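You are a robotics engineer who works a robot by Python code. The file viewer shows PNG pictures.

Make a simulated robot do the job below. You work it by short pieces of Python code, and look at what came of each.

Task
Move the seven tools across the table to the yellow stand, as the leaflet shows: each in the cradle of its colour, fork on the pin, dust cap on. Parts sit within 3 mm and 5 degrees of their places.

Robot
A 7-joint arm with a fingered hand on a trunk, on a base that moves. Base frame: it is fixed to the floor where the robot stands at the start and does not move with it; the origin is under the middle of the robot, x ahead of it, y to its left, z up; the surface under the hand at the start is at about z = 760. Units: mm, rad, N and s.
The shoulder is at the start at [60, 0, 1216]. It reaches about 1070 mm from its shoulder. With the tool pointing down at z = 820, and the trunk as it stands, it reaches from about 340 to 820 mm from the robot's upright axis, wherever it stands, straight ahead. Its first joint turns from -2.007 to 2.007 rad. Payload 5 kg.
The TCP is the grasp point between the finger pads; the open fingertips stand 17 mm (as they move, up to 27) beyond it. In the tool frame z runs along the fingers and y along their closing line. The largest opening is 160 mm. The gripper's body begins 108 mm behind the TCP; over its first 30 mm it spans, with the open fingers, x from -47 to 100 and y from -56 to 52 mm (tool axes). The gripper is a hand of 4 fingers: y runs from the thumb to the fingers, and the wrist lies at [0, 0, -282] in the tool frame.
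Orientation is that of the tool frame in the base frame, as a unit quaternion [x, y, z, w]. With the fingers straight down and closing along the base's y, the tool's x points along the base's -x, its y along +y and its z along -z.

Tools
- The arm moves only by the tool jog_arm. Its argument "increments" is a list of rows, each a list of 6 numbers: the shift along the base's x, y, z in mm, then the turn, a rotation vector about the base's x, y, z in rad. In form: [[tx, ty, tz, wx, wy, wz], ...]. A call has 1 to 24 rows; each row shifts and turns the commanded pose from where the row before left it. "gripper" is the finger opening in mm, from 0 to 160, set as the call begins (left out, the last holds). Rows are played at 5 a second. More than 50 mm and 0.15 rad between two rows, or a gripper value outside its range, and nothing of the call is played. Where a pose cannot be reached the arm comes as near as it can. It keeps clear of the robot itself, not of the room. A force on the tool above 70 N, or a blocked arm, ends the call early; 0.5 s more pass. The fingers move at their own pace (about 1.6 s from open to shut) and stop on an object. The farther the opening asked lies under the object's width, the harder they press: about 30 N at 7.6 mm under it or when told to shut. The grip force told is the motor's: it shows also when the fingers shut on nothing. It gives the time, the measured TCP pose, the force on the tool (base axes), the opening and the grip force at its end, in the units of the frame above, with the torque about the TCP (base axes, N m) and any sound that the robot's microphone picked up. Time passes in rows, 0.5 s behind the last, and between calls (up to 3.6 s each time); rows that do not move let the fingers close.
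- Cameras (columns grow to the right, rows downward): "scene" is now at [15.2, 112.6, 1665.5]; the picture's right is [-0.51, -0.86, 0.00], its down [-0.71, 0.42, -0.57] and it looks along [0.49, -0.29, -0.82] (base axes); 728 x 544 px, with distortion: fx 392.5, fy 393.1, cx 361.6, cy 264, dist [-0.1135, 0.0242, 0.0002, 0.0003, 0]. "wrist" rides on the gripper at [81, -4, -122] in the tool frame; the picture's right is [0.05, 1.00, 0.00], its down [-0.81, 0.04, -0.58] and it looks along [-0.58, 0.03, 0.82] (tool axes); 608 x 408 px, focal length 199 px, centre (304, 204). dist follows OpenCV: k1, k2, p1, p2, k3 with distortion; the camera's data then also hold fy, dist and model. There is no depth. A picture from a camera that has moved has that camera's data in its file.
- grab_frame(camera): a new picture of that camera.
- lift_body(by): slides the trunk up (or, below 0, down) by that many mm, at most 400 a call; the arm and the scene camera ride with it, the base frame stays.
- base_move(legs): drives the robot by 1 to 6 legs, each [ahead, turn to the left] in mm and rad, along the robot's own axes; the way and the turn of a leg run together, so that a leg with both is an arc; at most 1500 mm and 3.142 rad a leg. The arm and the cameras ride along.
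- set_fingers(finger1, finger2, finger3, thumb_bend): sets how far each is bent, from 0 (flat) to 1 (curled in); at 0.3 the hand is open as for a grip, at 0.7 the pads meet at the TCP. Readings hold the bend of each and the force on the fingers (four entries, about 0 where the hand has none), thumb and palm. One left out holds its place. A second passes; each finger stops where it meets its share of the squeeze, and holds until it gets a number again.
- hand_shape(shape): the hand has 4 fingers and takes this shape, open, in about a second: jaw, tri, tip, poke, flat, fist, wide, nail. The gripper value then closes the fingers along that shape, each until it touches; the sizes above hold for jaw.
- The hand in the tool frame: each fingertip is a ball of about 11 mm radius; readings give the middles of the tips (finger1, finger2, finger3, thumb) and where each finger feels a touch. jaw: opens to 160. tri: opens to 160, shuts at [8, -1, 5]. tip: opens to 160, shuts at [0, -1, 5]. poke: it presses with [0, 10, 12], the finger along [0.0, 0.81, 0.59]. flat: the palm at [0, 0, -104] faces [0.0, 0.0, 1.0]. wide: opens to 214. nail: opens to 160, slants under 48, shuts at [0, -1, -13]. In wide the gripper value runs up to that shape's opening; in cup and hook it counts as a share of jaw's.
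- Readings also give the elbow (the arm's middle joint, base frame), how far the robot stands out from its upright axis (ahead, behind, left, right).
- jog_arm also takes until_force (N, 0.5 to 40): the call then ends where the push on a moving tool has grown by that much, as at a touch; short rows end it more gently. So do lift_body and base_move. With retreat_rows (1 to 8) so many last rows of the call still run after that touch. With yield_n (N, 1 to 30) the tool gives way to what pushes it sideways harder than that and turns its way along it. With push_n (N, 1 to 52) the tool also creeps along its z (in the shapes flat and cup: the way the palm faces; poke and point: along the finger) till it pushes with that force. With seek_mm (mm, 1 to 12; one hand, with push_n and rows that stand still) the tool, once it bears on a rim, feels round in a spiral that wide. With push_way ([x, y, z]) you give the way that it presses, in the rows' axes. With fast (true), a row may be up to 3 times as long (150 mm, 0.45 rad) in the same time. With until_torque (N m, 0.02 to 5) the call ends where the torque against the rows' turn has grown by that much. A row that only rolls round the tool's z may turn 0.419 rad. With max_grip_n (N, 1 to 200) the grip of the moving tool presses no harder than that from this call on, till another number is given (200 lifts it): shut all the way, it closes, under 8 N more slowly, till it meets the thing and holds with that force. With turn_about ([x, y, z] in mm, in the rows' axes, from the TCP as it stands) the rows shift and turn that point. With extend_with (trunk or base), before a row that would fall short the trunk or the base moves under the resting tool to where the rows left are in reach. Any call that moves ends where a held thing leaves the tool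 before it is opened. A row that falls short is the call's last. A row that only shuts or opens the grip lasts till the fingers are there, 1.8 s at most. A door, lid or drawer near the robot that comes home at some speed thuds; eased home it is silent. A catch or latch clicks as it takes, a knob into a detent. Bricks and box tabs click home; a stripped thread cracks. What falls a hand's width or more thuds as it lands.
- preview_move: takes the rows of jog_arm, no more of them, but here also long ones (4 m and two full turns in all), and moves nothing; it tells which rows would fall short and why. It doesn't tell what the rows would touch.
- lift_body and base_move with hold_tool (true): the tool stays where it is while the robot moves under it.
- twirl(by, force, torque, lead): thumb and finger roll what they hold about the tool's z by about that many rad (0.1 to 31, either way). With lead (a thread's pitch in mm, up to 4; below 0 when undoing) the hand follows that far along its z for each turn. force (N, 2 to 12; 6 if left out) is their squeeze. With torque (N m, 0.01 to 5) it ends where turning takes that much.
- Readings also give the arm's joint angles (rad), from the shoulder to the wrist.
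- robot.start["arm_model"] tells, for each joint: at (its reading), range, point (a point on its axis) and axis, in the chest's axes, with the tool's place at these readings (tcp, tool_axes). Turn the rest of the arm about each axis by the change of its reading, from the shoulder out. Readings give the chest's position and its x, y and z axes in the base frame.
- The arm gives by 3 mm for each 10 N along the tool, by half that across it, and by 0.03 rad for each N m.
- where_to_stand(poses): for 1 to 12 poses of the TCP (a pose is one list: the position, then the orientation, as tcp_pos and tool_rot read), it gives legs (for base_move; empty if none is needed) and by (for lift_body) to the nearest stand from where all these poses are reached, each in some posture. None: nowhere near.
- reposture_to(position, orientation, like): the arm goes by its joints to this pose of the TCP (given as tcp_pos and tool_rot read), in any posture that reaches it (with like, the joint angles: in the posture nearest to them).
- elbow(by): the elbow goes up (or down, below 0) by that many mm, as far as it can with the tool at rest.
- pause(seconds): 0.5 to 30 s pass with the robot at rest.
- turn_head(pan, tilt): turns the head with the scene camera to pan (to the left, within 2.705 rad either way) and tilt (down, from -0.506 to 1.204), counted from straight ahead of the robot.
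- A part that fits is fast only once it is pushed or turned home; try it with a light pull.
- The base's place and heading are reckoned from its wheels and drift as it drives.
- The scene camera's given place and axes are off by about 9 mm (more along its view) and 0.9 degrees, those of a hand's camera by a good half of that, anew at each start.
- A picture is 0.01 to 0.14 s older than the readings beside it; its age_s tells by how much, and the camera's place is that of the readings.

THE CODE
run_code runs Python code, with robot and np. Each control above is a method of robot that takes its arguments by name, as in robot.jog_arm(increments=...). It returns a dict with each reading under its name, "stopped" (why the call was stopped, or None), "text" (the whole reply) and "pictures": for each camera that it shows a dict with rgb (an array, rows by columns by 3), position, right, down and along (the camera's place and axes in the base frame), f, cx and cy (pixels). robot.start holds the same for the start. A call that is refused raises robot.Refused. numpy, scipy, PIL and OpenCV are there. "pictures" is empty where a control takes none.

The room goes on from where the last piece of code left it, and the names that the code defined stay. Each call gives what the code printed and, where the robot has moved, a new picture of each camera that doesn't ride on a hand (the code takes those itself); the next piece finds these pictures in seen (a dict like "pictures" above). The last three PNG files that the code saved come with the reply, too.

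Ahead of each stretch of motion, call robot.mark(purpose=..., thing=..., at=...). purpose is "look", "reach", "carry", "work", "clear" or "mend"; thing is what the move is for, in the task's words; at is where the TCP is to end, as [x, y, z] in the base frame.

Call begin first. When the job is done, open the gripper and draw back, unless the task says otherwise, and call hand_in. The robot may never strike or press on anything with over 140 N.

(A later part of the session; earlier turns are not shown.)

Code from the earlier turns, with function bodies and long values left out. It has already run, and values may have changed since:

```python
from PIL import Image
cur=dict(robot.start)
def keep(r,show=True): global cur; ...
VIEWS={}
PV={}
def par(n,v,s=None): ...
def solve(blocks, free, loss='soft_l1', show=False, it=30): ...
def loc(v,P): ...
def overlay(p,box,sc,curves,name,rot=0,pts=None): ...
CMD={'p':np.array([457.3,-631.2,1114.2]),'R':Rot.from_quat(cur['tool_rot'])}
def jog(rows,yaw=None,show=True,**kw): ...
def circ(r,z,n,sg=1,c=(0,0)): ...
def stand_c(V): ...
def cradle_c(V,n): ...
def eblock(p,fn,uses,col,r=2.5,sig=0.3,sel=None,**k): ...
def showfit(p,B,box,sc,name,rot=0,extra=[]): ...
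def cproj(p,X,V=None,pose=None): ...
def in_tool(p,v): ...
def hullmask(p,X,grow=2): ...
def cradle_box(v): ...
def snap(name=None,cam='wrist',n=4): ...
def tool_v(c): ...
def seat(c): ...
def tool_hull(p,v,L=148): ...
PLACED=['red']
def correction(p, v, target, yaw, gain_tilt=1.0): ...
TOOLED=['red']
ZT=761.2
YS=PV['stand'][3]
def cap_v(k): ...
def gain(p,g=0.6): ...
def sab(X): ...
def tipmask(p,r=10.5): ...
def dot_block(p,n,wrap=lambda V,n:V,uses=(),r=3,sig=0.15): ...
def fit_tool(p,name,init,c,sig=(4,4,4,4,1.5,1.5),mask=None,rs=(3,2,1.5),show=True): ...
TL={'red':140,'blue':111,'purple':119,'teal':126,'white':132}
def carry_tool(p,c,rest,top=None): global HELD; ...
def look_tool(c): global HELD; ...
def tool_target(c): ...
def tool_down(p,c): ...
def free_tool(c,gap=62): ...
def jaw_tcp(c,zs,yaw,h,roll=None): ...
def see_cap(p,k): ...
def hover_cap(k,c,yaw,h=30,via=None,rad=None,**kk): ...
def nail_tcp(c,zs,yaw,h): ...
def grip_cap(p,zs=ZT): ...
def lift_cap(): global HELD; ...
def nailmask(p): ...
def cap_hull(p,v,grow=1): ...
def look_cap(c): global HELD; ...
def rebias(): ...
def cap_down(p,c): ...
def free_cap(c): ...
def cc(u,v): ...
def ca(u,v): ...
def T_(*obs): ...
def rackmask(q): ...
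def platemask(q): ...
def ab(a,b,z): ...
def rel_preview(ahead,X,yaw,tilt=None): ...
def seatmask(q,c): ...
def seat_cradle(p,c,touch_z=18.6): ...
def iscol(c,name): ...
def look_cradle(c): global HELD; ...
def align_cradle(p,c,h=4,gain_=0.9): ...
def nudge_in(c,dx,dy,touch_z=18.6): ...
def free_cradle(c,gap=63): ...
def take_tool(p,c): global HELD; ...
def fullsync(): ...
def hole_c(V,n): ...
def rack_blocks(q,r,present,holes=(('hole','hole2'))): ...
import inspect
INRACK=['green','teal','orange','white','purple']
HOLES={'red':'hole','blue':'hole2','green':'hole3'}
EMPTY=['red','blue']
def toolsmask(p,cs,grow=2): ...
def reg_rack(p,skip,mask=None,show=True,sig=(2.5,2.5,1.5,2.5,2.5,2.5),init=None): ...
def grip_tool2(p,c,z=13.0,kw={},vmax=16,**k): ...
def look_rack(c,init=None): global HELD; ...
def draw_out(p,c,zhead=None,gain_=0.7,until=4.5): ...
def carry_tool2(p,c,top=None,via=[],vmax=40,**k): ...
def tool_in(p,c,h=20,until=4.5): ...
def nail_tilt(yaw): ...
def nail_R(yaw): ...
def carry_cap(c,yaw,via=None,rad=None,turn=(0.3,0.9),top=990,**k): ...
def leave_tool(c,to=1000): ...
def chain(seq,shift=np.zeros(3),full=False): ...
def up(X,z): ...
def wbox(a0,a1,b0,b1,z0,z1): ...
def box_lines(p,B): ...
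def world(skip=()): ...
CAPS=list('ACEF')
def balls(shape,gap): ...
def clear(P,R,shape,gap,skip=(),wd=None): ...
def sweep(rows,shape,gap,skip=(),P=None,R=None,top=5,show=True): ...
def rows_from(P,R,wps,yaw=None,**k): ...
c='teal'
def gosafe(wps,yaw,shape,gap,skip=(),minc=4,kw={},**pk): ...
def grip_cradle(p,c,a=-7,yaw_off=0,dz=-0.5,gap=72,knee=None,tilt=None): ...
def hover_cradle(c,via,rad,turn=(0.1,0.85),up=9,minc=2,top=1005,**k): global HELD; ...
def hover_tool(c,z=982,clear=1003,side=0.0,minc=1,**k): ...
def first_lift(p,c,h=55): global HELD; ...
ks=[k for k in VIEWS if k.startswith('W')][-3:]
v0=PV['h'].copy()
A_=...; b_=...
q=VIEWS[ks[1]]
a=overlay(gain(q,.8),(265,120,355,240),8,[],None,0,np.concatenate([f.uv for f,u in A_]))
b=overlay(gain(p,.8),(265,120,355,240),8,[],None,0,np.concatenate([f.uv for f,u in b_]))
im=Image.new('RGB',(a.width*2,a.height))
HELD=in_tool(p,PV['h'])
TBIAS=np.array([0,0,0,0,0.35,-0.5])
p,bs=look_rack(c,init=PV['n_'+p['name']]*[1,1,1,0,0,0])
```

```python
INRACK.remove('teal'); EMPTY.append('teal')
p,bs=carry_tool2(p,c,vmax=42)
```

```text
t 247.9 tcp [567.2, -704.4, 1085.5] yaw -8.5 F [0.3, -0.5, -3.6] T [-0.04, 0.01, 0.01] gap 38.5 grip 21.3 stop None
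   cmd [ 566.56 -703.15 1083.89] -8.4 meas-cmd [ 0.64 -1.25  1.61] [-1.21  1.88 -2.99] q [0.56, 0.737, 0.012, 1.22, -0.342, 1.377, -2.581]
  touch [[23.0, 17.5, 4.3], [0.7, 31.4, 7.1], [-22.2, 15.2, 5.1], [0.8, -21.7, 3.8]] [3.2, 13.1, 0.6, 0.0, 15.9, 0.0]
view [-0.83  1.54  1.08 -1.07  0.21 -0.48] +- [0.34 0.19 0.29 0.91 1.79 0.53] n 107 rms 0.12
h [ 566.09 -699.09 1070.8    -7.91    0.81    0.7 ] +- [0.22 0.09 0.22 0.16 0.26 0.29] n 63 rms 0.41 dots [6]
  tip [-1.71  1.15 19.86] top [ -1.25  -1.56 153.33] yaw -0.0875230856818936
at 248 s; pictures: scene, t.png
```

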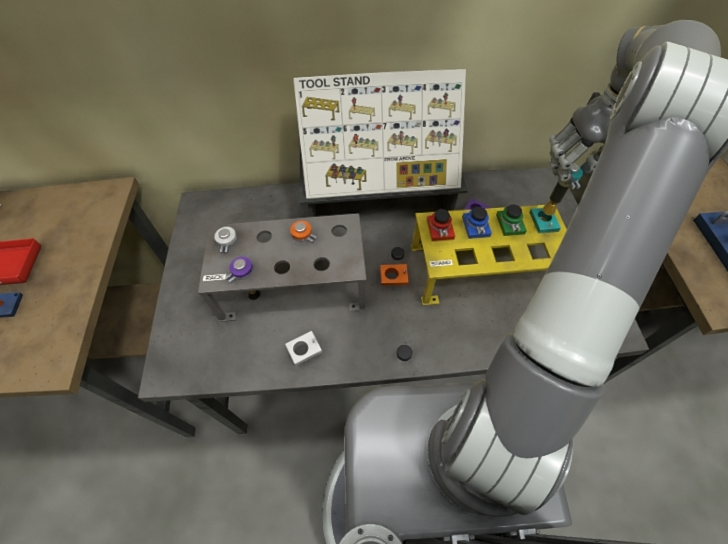

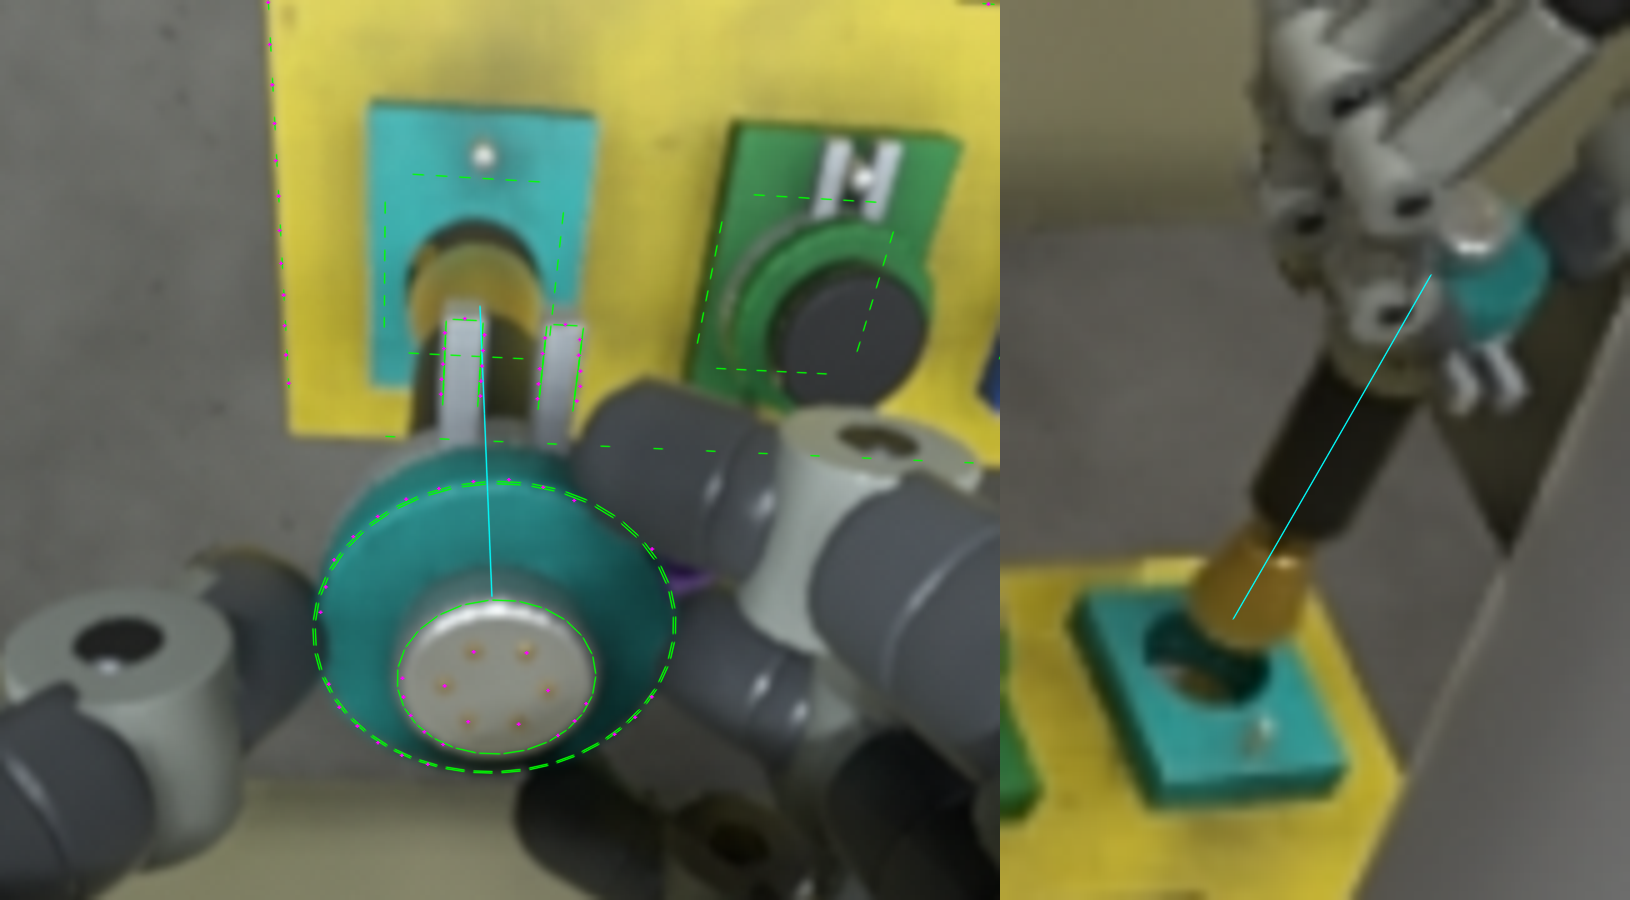

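```python
def reg_scene(ps,mask=None):
    n='n_'+ps['name']; par(n,np.zeros(6),(2,2,2,3,3,3)); m=np.zeros(ps['rgb'].shape[:2],bool) if mask is None else mask.copy()
    for c_ in PLACED:
        k=PV['k_'+c_]; m|=hullmask(ps,cradle_box(k),1)
        if c_ in TOOLED: m|=hullmask(ps,loc(k,np.concatenate([circ(26,21,12)[:,0],circ(19,36,12)[:,0]])),1)
    for rr in (3,2,1.5):
        bs=[eblock(ps,stand_c,[],'yellow',rr,mask=m)]+[eblock(ps,lambda V,c_=c_:cradle_c(V,'k_'+c_),[],c_,rr,mask=mask) for c_ in PLACED if c_ not in TOOLED and c_!='white']
        solve(bs,[n],it=6)
    print('scene view',PV[n],'n',[len(f.uv) for f,u in bs]); return bs
def tip_view(p,ps,c,r,dz=0,d=(0,0)):
    o,yw=seat(c); v=PV['h']+TBIAS; L=TL[c]+7.5+dz; X=loc(v,[0,0,-L])+[d[0],d[1],0]; cl=lambda C:np.vstack([C,C[:1]])
    tipc=cl(circ(r,0,48)[:,0]+X); bore=cl(circ(19,0,48)[:,0]+o); ims=[]
    for q,h,sc in((p,28,13),(ps,20,18)):
        u,w=cproj(q,(X+o)/2).astype(int); ims.append(overlay(gain(q,.9),(u-h,w-h,u+h,w+h),sc,[(cproj(q,tipc),(255,0,255)),(cproj(q,bore),(0,255,0))],None))
    im=Image.new('RGB',(ims[0].width+ims[1].width,ims[0].height)); im.paste(ims[0],(0,0)); im.paste(ims[1],(ims[0].width,0)); im.save('t.png'); print('tip',X-o)
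ps=snap(cam='scene',n=10); b_=reg_scene(ps,tool_hull(ps,PV['h'],140))
tip_view(p,ps,c,16.2)
```

```text
scene view [ 0.12  0.3  -0.69 -0.51 -0.24 -0.41] n [123, 43]
tip [-1.71  1.15 19.86]
at 248 s; pictures: t.png
```

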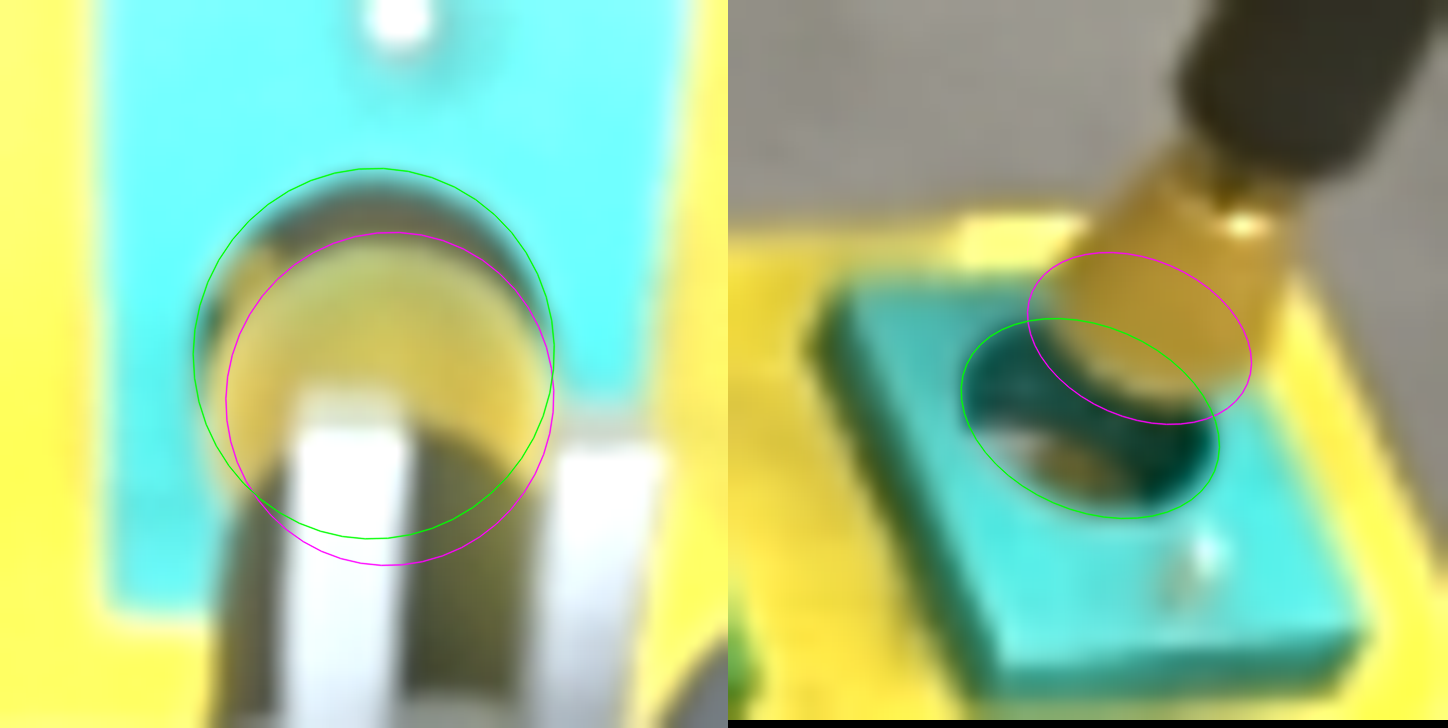

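```python
src=inspect.getsource(tip_view).replace("gain(q,.9)","q"); exec(src)
tip_view(p,ps,c,16.2,dz=-5,d=(0,-1.0))
```

```text
tip [-1.7   0.05 24.86]
at 248 s; pictures: t.png
```

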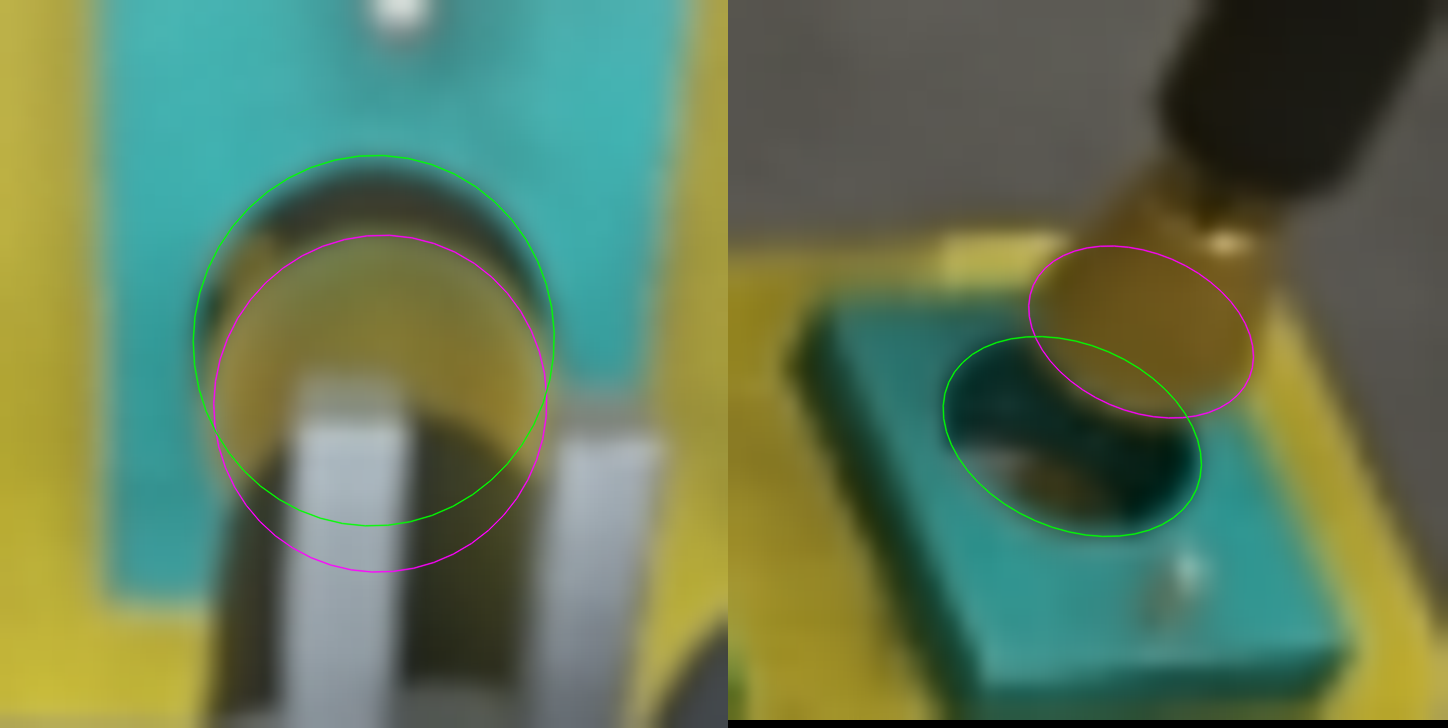

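```python
TL['teal']=121; TBIAS=np.array([0,0,0,0,-0.05,-0.4])
p,bs=tool_in(p,c,h=19)
```

```text
t 253.9 tcp [568.5, -703.8, 958.6] yaw -8.2 F [-0.9, -0.6, -4.9] T [-0.03, 0.02, 0.01] gap 38.0 grip 19.4 stop None
   cmd [ 567.87 -701.81  957.11] -8.2 meas-cmd [ 0.63 -1.99  1.49] [3.03 2.43 1.25] q [0.559, 0.878, 0.012, 1.309, -0.243, 1.086, -2.498]
  touch [[22.7, 17.8, 4.9], [0.7, 30.5, 6.7], None, [1.0, -22.0, 4.9]] [2.2, 13.8, 0.0, 0.0, 14.5, 0.0]
view [0.37 0.6  0.38 0.97 0.2  0.47] +- [0.15 0.11 0.23 1.05 2.17 0.75] n 50 rms 0.10
h [ 567.77 -698.3   944.     -7.76    1.03   -0.15] +- [0.2  0.09 0.2  0.16 0.26 0.28] n 65 rms 0.40 dots [6]
  tip [   1.66    1.44 -101.95] top [ 0.43 -0.77 26.53] yaw 0.05695652632418646
at 254 s; pictures: scene, t.png
```

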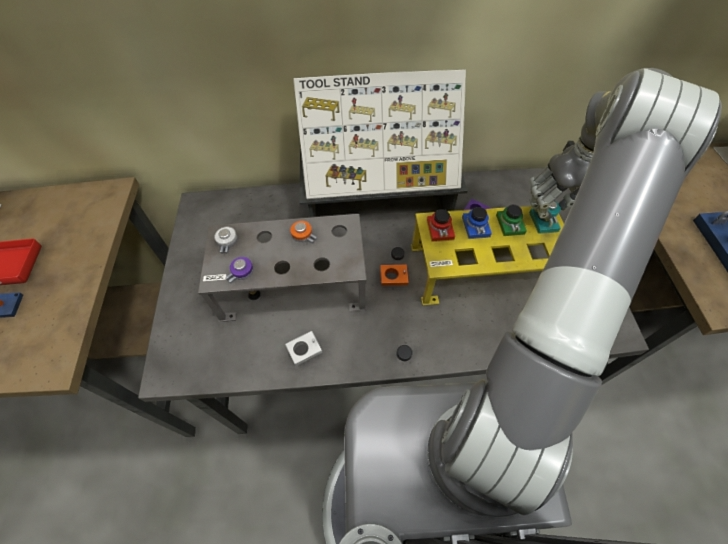

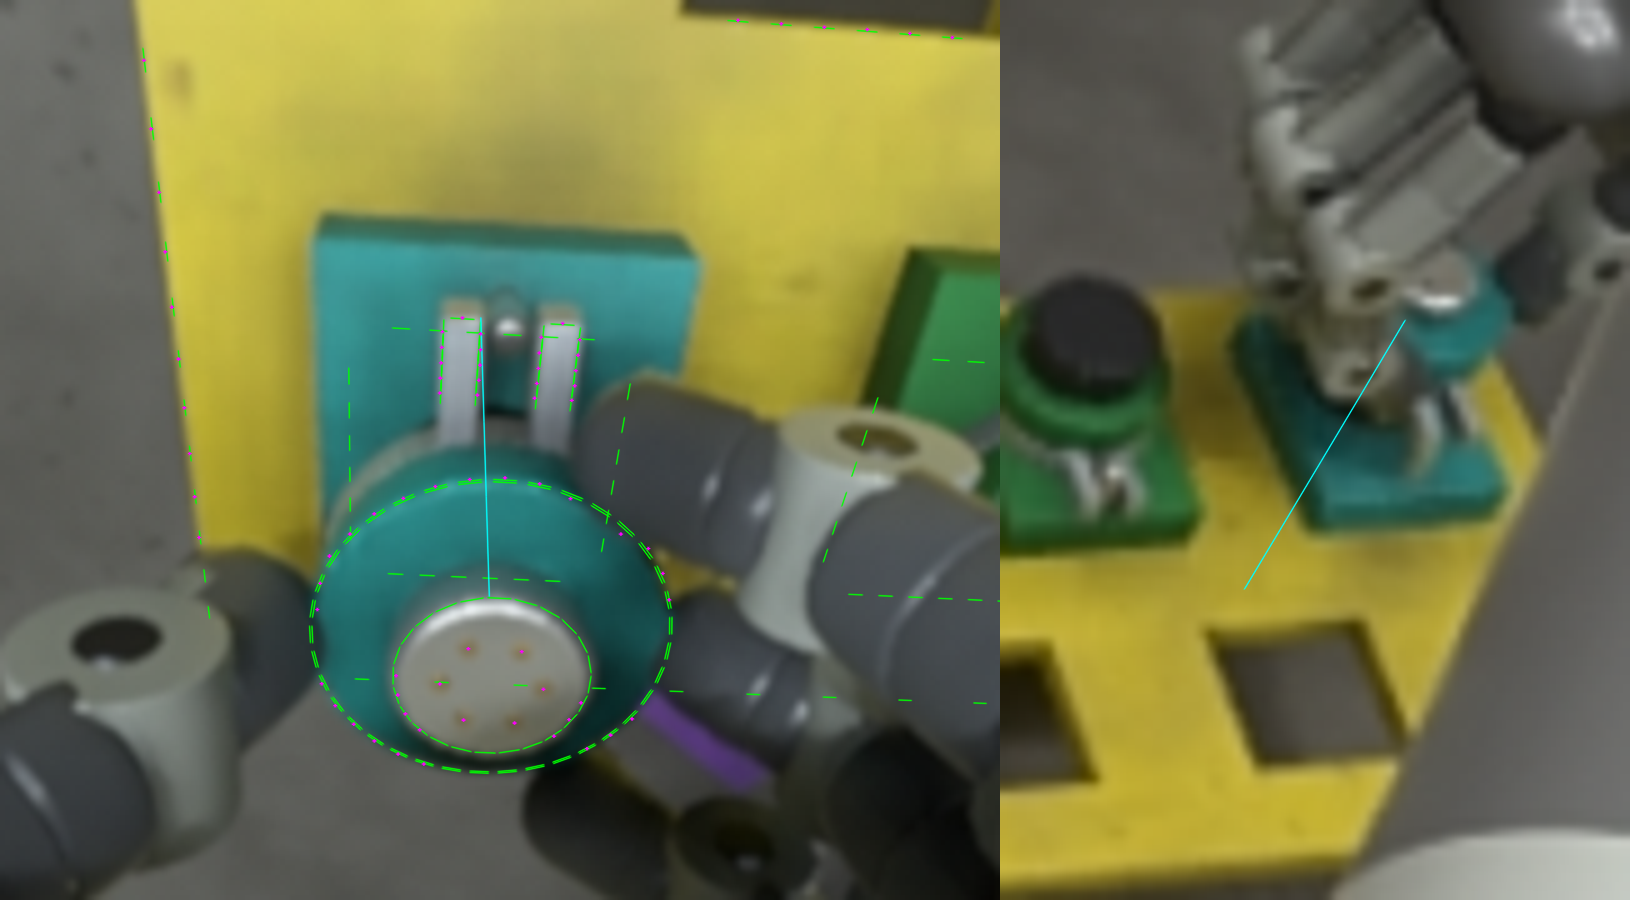

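```python
p,bs=tool_down(p,c)
p,bs=free_tool(c); print(cur['finger forces'])
```

```text
t 255.6 tcp [568.4, -703.4, 938.9] yaw -8.2 F [0.3, 0.3, -0.6] T [-0.06, 0.02, 0.0] gap 38.0 grip 19.2 stop None
   cmd [ 567.54 -700.97  936.94] -8.3 meas-cmd [ 0.86 -2.43  1.96] [ 3.21 -1.41  1.92] q [0.553, 0.902, 0.012, 1.318, -0.237, 1.038, -2.475]
view [-0.74 -0.64  0.72  0.24 -0.46 -0.24] +- [0.12 0.1  0.22 1.06 2.21 0.8 ] n 43 rms 0.10
h [ 567.71 -697.68  924.99   -7.64    0.5     0.58] +- [0.21 0.11 0.22 0.19 0.31 0.29] n 64 rms 0.49 dots [6]
  tip [  -0.03    0.86 -120.97] top [ 0.36 -0.15  7.52] yaw 0.17769348537619933
  above seat 0.0
t 256.9 tcp [567.8, -702.5, 937.8] yaw -8.2 F [0.2, -0.3, 0.3] T [0.0, -0.02, -0.01] gap 61.3 grip 0.2 stop None
   cmd [ 567.54 -700.97  936.94] -8.3 meas-cmd [ 0.26 -1.53  0.86] [ 5.21 -1.55  1.97] q [0.553, 0.904, 0.012, 1.316, -0.237, 1.038, -2.477]
view [-1.56  1.31  0.4   1.62  0.06 -2.11] +- [0.12 0.09 0.22 1.06 2.22 0.82] n 42 rms 0.10
u_teal [ 567.87 -697.66  925.2    -7.78    0.14    0.17] +- [0.17 0.07 0.19 0.13 0.2  0.21] n 66 rms 0.36 dots [6]
  rests: vs cradle [ 0.52 -0.13  7.73] vs slot [ 0.48  0.23 23.98] yaw 0.3657535722413643
[0.0, 0.1, 0.1, 0.0, 0.0, 0.1]
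at 257 s; pictures: scene, t.png, u.png
```

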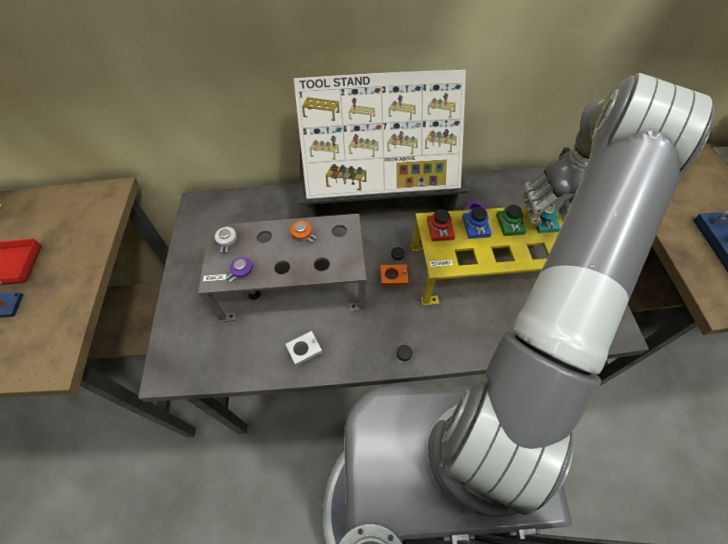

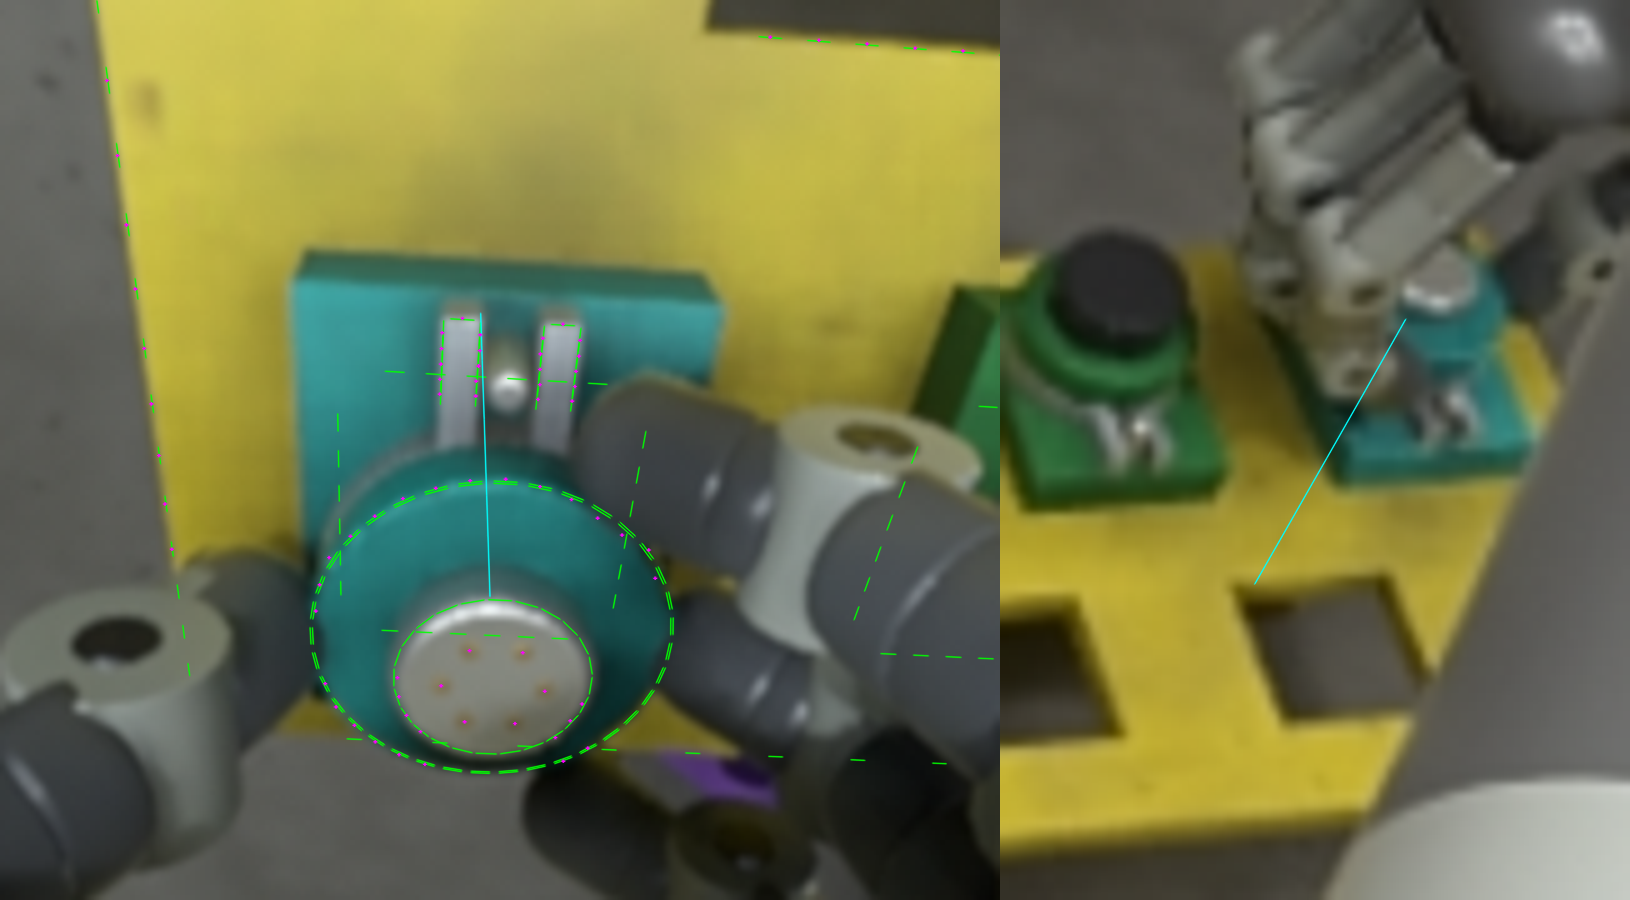

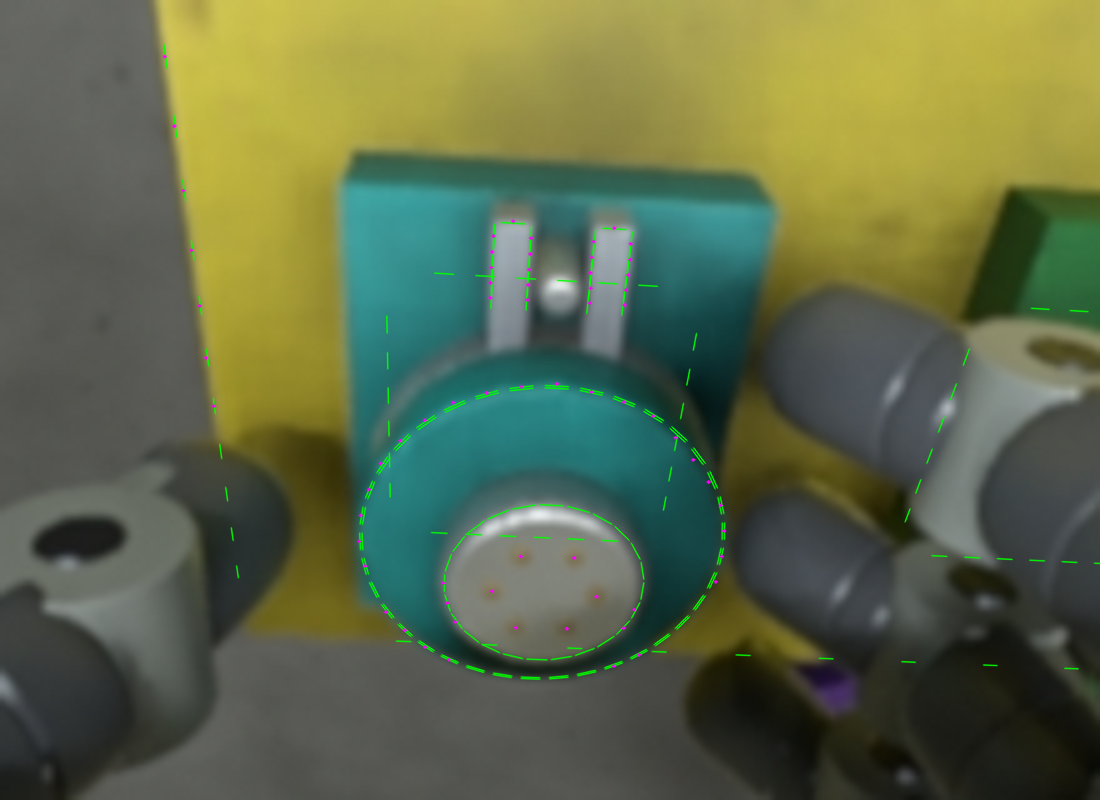

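```python
LEAN=0.0
def to_cap(k,c,yaw,via,rad,turn=(0.05,.7),h=35,vmax=40,minc=5):
    T=nail_tcp(cap_v(k),ZT,yaw,h)
    robot.mark(purpose='reach',thing='dust cap for the %s tool'%c,at=list(T-[0,0,h]))
    keep(robot.hand_shape(shape='nail'),False)
    r=gosafe(via+[T],yaw,'nail',48,minc=minc,rad=rad,turn=turn,tilt=nail_tilt(yaw),kw=dict(gripper=47),vmax=vmax); print(r['fingertips'])
    p=snap(n=6); bs=see_cap(p,k); showfit(p,bs,(0,0,608,408),2,'w.png'); return p,bs
def pick_cap(p,k,c):
    global HELD
    assert cur['fingertips'][1][2]<-9 and cur['finger_gap']<51
    p,HELD,bs=grip_cap(p)
    assert cur['touch'][1] and cur['touch'][3] and 31<cur['finger_gap']<38
    u=PV['u_'+c]; robot.mark(purpose='carry',thing='dust cap for the %s tool'%c,at=[u[0],u[1],936])
    p,bs=lift_cap(); rebias(); CAPS.remove(k); showfit(p,bs,(200,100,420,270),5,'k.png'); return p,bs
yE=np.radians(YS); E_=sab(cap_v('E'))
print(sorted([(round(d,1),k,h) for k,(d,h) in clear(nail_tcp(cap_v('E'),ZT,yE,0),nail_R(yE).as_matrix(),'nail',48,skip=('capE',)).items()])[:3])
leave_tool(c,995)
p,bs=to_cap('E',c,yE,[ab(E_[0],E_[1],1000)],[95],vmax=36)
```

```text
[(np.float64(13.0), 'capF', 'th'), (np.float64(50.8), 'stand', 'body'), (np.float64(59.9), 'sr-1', 'body')]
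t 258.3 tcp [567.7, -700.2, 995.3] yaw -8.2 F [0.1, 0.5, 0.6] T [-0.02, 0.0, 0.04] gap 61.5 grip 0.1 stop None
   cmd [ 567.76 -699.49  995.  ] -8.3 meas-cmd [-0.06 -0.71  0.3 ] [ 5.21 -1.55  1.97] q [0.552, 0.819, 0.012, 1.314, -0.272, 1.143, -2.501]
  clearance ['capE/th 24.5 z795', 'capF/th 35.0 z795', 'q_teal/th 48.1 z995', 'q_green/f3 50.9 z995']
t 262.6 tcp [327.3, -620.5, 795.5] yaw -7.9 F [-0.8, -0.2, -0.1] T [0.03, 0.03, -0.02] gap 47.9 grip 0.0 stop None
   cmd [ 327.37 -619.27  795.23] -8.1 meas-cmd [-0.07 -1.23  0.27] [2.01 5.55 4.15] q [0.761, 0.84, 0.003, 2.035, -0.047, 0.333, -2.505]
[[30.4, 124.8, -15.2], [0.0, 34.2, -11.6], [-29.7, 125.4, -14.7], [-0.5, -35.4, -14.0]]
h [ 328.15 -620.95  761.2     0.      0.      0.  ] +- [0.07 0.07 0.   0.   0.   0.  ] n 52 rms 0.60
  vs map [ 1.   -0.19]
at 263 s; pictures: scene, w.png
```

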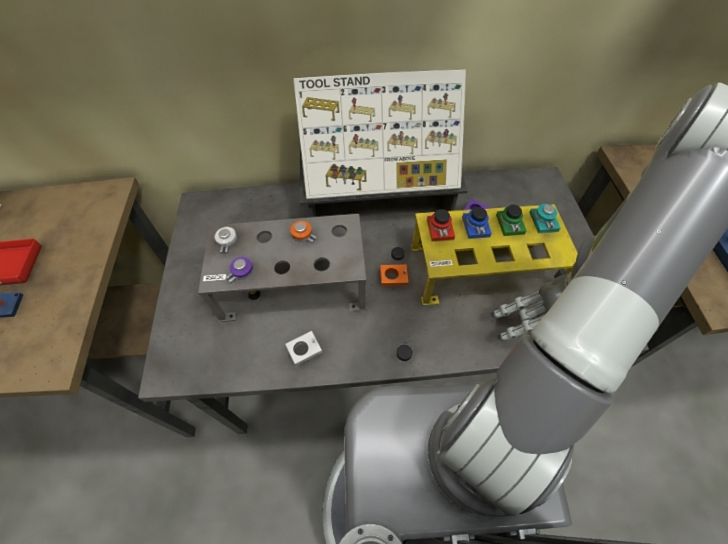

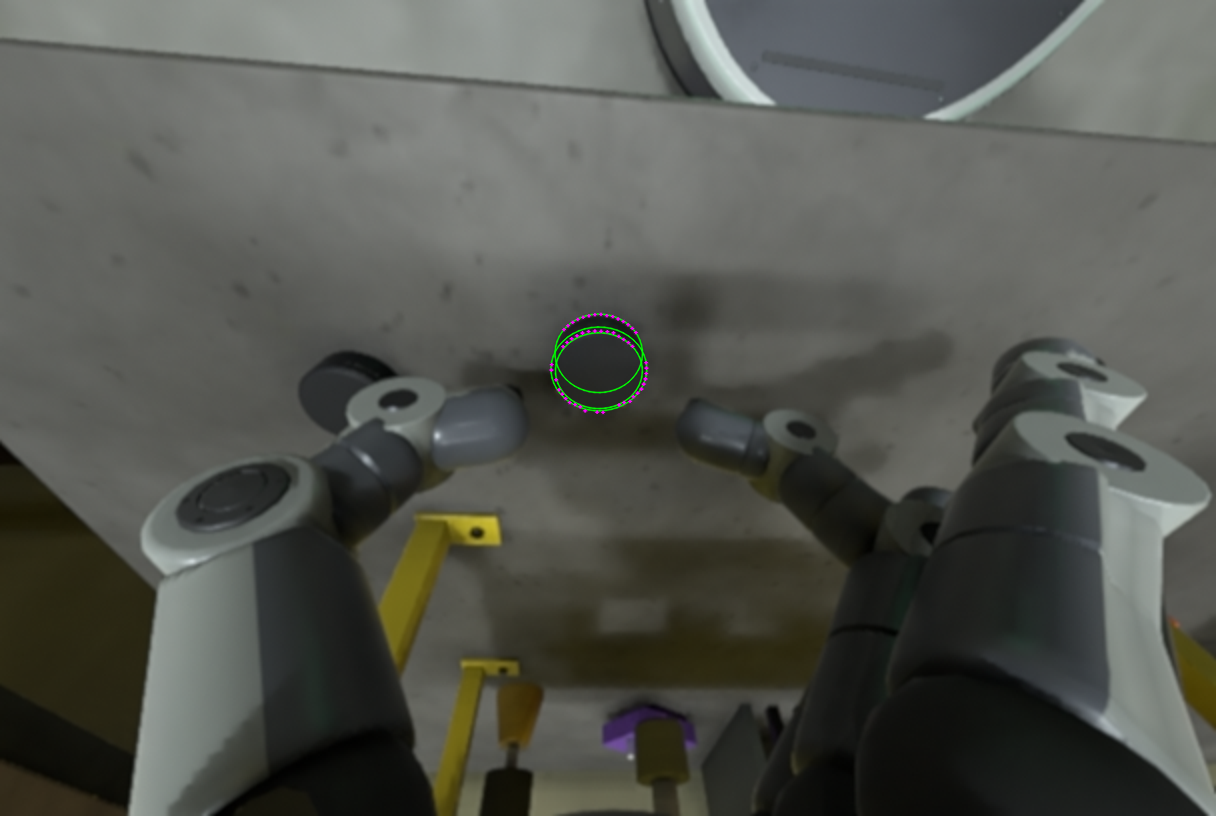

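```python
p,bs=pick_cap(p,'E',c)
def carry_cap(c,yaw,via=None,rad=None,turn=(0.3,0.9),top=990,**k):
    u=PV['u_'+c]; R=nail_R(yaw); T=np.array([u[0],u[1],u[2]+20.3+8])-R.as_matrix()@HELD[0]
    via=via if via is not None else [(CMD['p'][0],CMD['p'][1],top)]
    r=gosafe(via+[(T[0],T[1],top),T],yaw,'nail',34,skip=('q_'+c,),minc=k.pop('minc',4),tilt=nail_tilt(yaw),rad=rad or [70,30],turn=turn,vmax=k.pop('vmax',38),**k); print('  touch',r.get('touch'))
    return look_cap(c)
p,bs=carry_cap(c,np.radians(YS-60))
```

```text
down [328.0, -621.0, 759.3] [1.1, 0.6, 1.5] touched [None, None, None, [-0.3, -36.0, -2.4]]
  shut [328.0, -617.3, 760.7] [0.6, 2.2, 5.5] 34.2 [2.7, 4.6, 2.9, 0.0, 5.0, 0.0] 
  touch [[29.9, 110.1, 3.5], [0.4, 19.0, -12.6], [-30.1, 113.2, 4.4], [2.0, -19.9, -13.0]] 
  tips [[30.2, 111.7, -5.0], [-0.1, 28.2, -11.5], [-30.2, 113.3, -4.3], [0.2, -28.9, -14.4]]
h [ 328.76 -619.08  760.49    0.      1.74   -2.17] +- [0.2  0.09 0.23 0.   0.56 0.41] n 49 rms 0.43
  held [-0.77 -0.04 -0.66]
t 268.6 tcp [327.8, -620.8, 791.7] yaw -7.9 F [0.6, -1.3, -0.4] T [0.01, 0.0, 0.0] gap 34.4 grip 6.2 stop None
   cmd [ 327.66 -619.51  797.7 ] -8.1 meas-cmd [ 0.14 -1.29 -6.  ] [2.01 5.55 4.15] q [0.768, 0.846, 0.012, 2.03, -0.07, 0.33, -2.485]
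  touch [None, [-0.2, 18.5, -12.2], None, [1.4, -19.5, -14.0]] 
  tips [[30.4, 95.6, 4.9], [-0.1, 28.2, -11.5], [-30.4, 107.5, -2.0], [0.2, -28.9, -14.4]] [0.0, 4.7, 0.0, 0.1, 4.6, 0.1]
h [ 329.25 -620.66  791.92   -0.06    0.99   -3.9 ] +- [0.28 0.11 0.29 0.   0.7  0.47] n 43 rms 0.24
  held [-1.54 -0.15 -0.14]
  clearance ['u_teal/th 17.4 z953', 'q_green/f1 25.2 z989', 'pin_teal/th 25.3 z953', 'u_green/f1 36.3 z953']
t 271.9 tcp [566.6, -695.6, 952.6] yaw -68.1 F [-1.1, 0.2, -0.1] T [0.02, -0.03, 0.04] gap 34.3 grip 6.1 stop None
   cmd [ 567.43 -696.18  953.36] -68.1 meas-cmd [-0.83  0.58 -0.76] [ 4.06 -0.72  0.06] q [0.405, 0.895, -0.209, 1.311, -0.068, 1.112, -1.55]
  touch [None, [-0.4, 18.9, -11.1], None, [2.2, -19.2, -14.0]]
view [-0.23  2.24  0.94 -1.75 -0.44 -2.08] +- [0.15 0.14 0.14 1.62 1.43 1.23] n 42 rms 0.23
h [ 567.04 -694.96  953.69  -60.44   -1.61   -2.64] +- [0.12 0.19 0.22 0.   0.45 0.57] n 52 rms 0.34
u2 [ 567.81 -697.12  925.14   -7.37    0.12    0.16] +- [0.09 0.16 0.19 0.26 0.1  0.1 ] n 38 rms 0.32 dots []
  held [-0.82 -0.13 -1.05] touch mid [  0.9   -0.15 -12.55] cap-stud [-0.82  2.7  28.49] [-0.76  2.16 28.55]
at 272 s; pictures: scene, k.png
```

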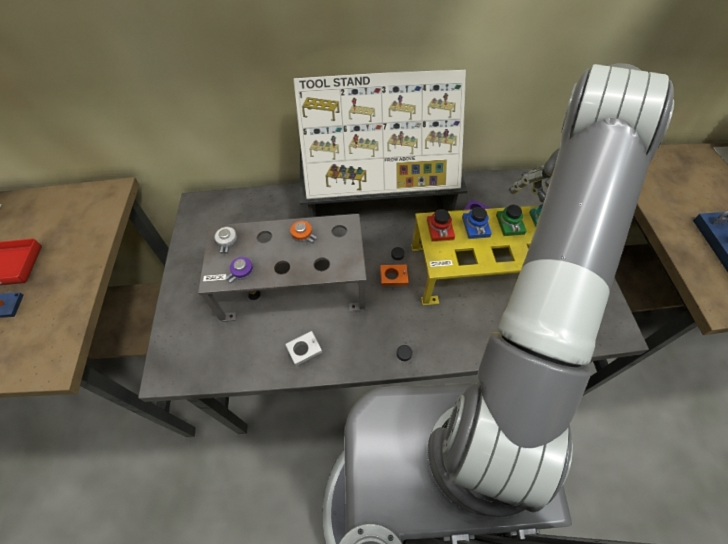

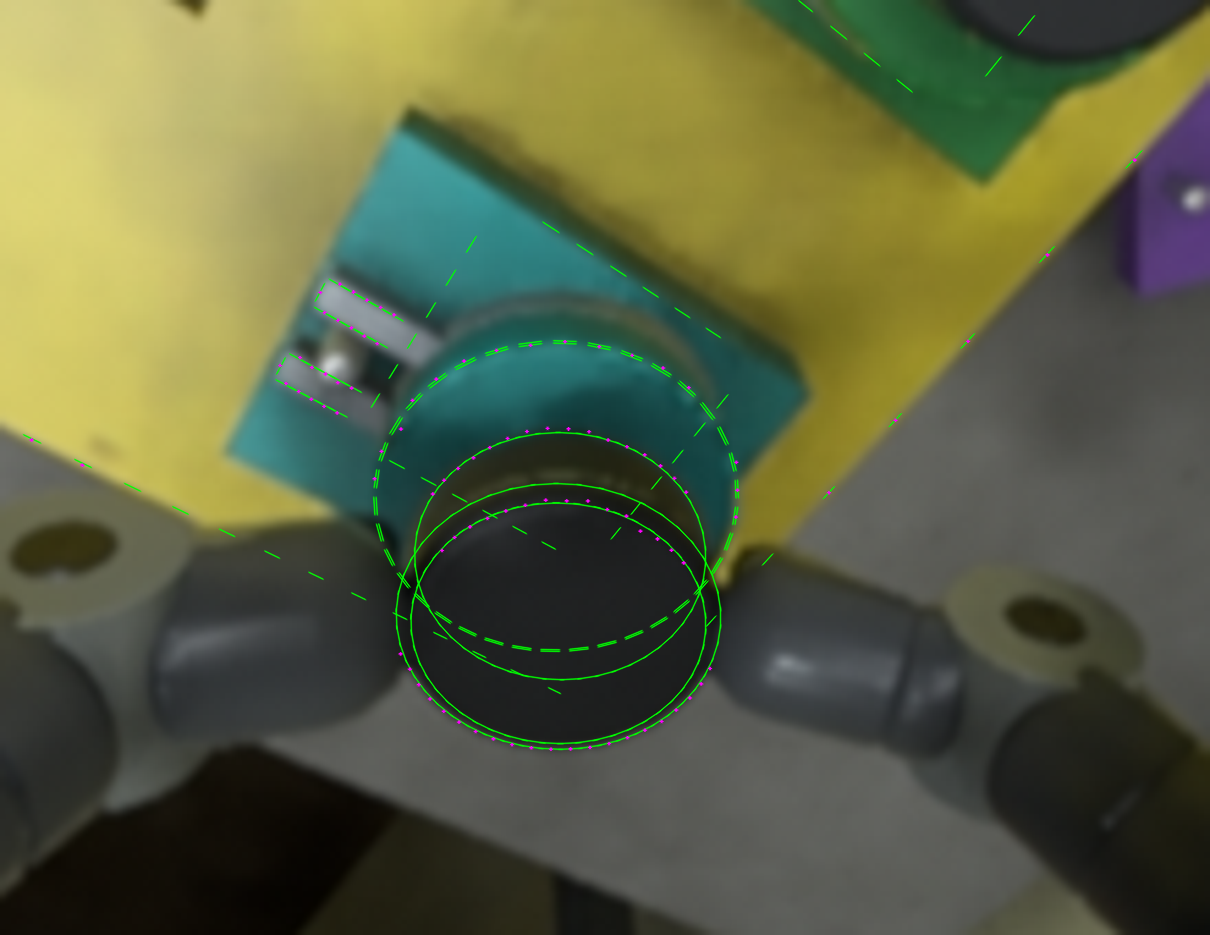

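```python
p,bs=cap_down(p,c)
p,bs=free_cap(c)
```

```text
down [567.7, -699.1, 937.3] [-0.3, 0.5, -0.3] None
view [-0.26  1.98  0.84 -2.5  -1.57 -0.68] +- [0.14 0.15 0.15 1.56 1.3  1.3 ] n 35 rms 0.26
h [ 568.11 -697.61  938.89  -60.37   -1.56   -2.48] +- [0.12 0.19 0.23 0.   0.45 0.56] n 52 rms 0.35
u2 [ 567.81 -696.91  925.13   -7.4     0.12    0.15] +- [0.1  0.16 0.19 0.26 0.1  0.1 ] n 32 rms 0.33 dots []
  held [-0.8  -0.1  -1.13] touch mid [  0.75  -0.4  -13.  ] cap-stud [ 0.25  0.05 13.69] [ 0.3  -0.71 13.76]
  above collar 1.5
t 276.1 tcp [567.9, -697.0, 981.9] yaw -68.2 F [0.3, 0.2, -0.5] T [-0.02, 0.04, -0.01] gap 48.2 grip 0.0 stop None
   cmd [ 568.21 -698.49  981.03] -68.1 meas-cmd [-0.31  1.49  0.87] [ 4.08 -0.7  -1.6 ] q [0.407, 0.857, -0.211, 1.299, -0.098, 1.169, -1.562]
view [ 0.22  0.08  0.23 -2.42 -1.07 -0.88] +- [0.18 0.17 0.15 1.47 1.54 1.06] n 54 rms 0.20
q_teal [ 568.19 -697.27  936.35    0.     -0.07   -0.83] +- [0.17 0.22 0.37 0.   0.62 0.78] n 52 rms 0.20
u2 [ 567.93 -697.1   925.09   -7.56    0.14    0.15] +- [0.11 0.17 0.26 0.26 0.1  0.1 ] n 41 rms 0.27 dots []
  cap-tool [ 0.26 -0.17 11.26] cap-slot [ 0.8   0.62 35.14]
at 276 s; pictures: scene, k.png, q.png
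```

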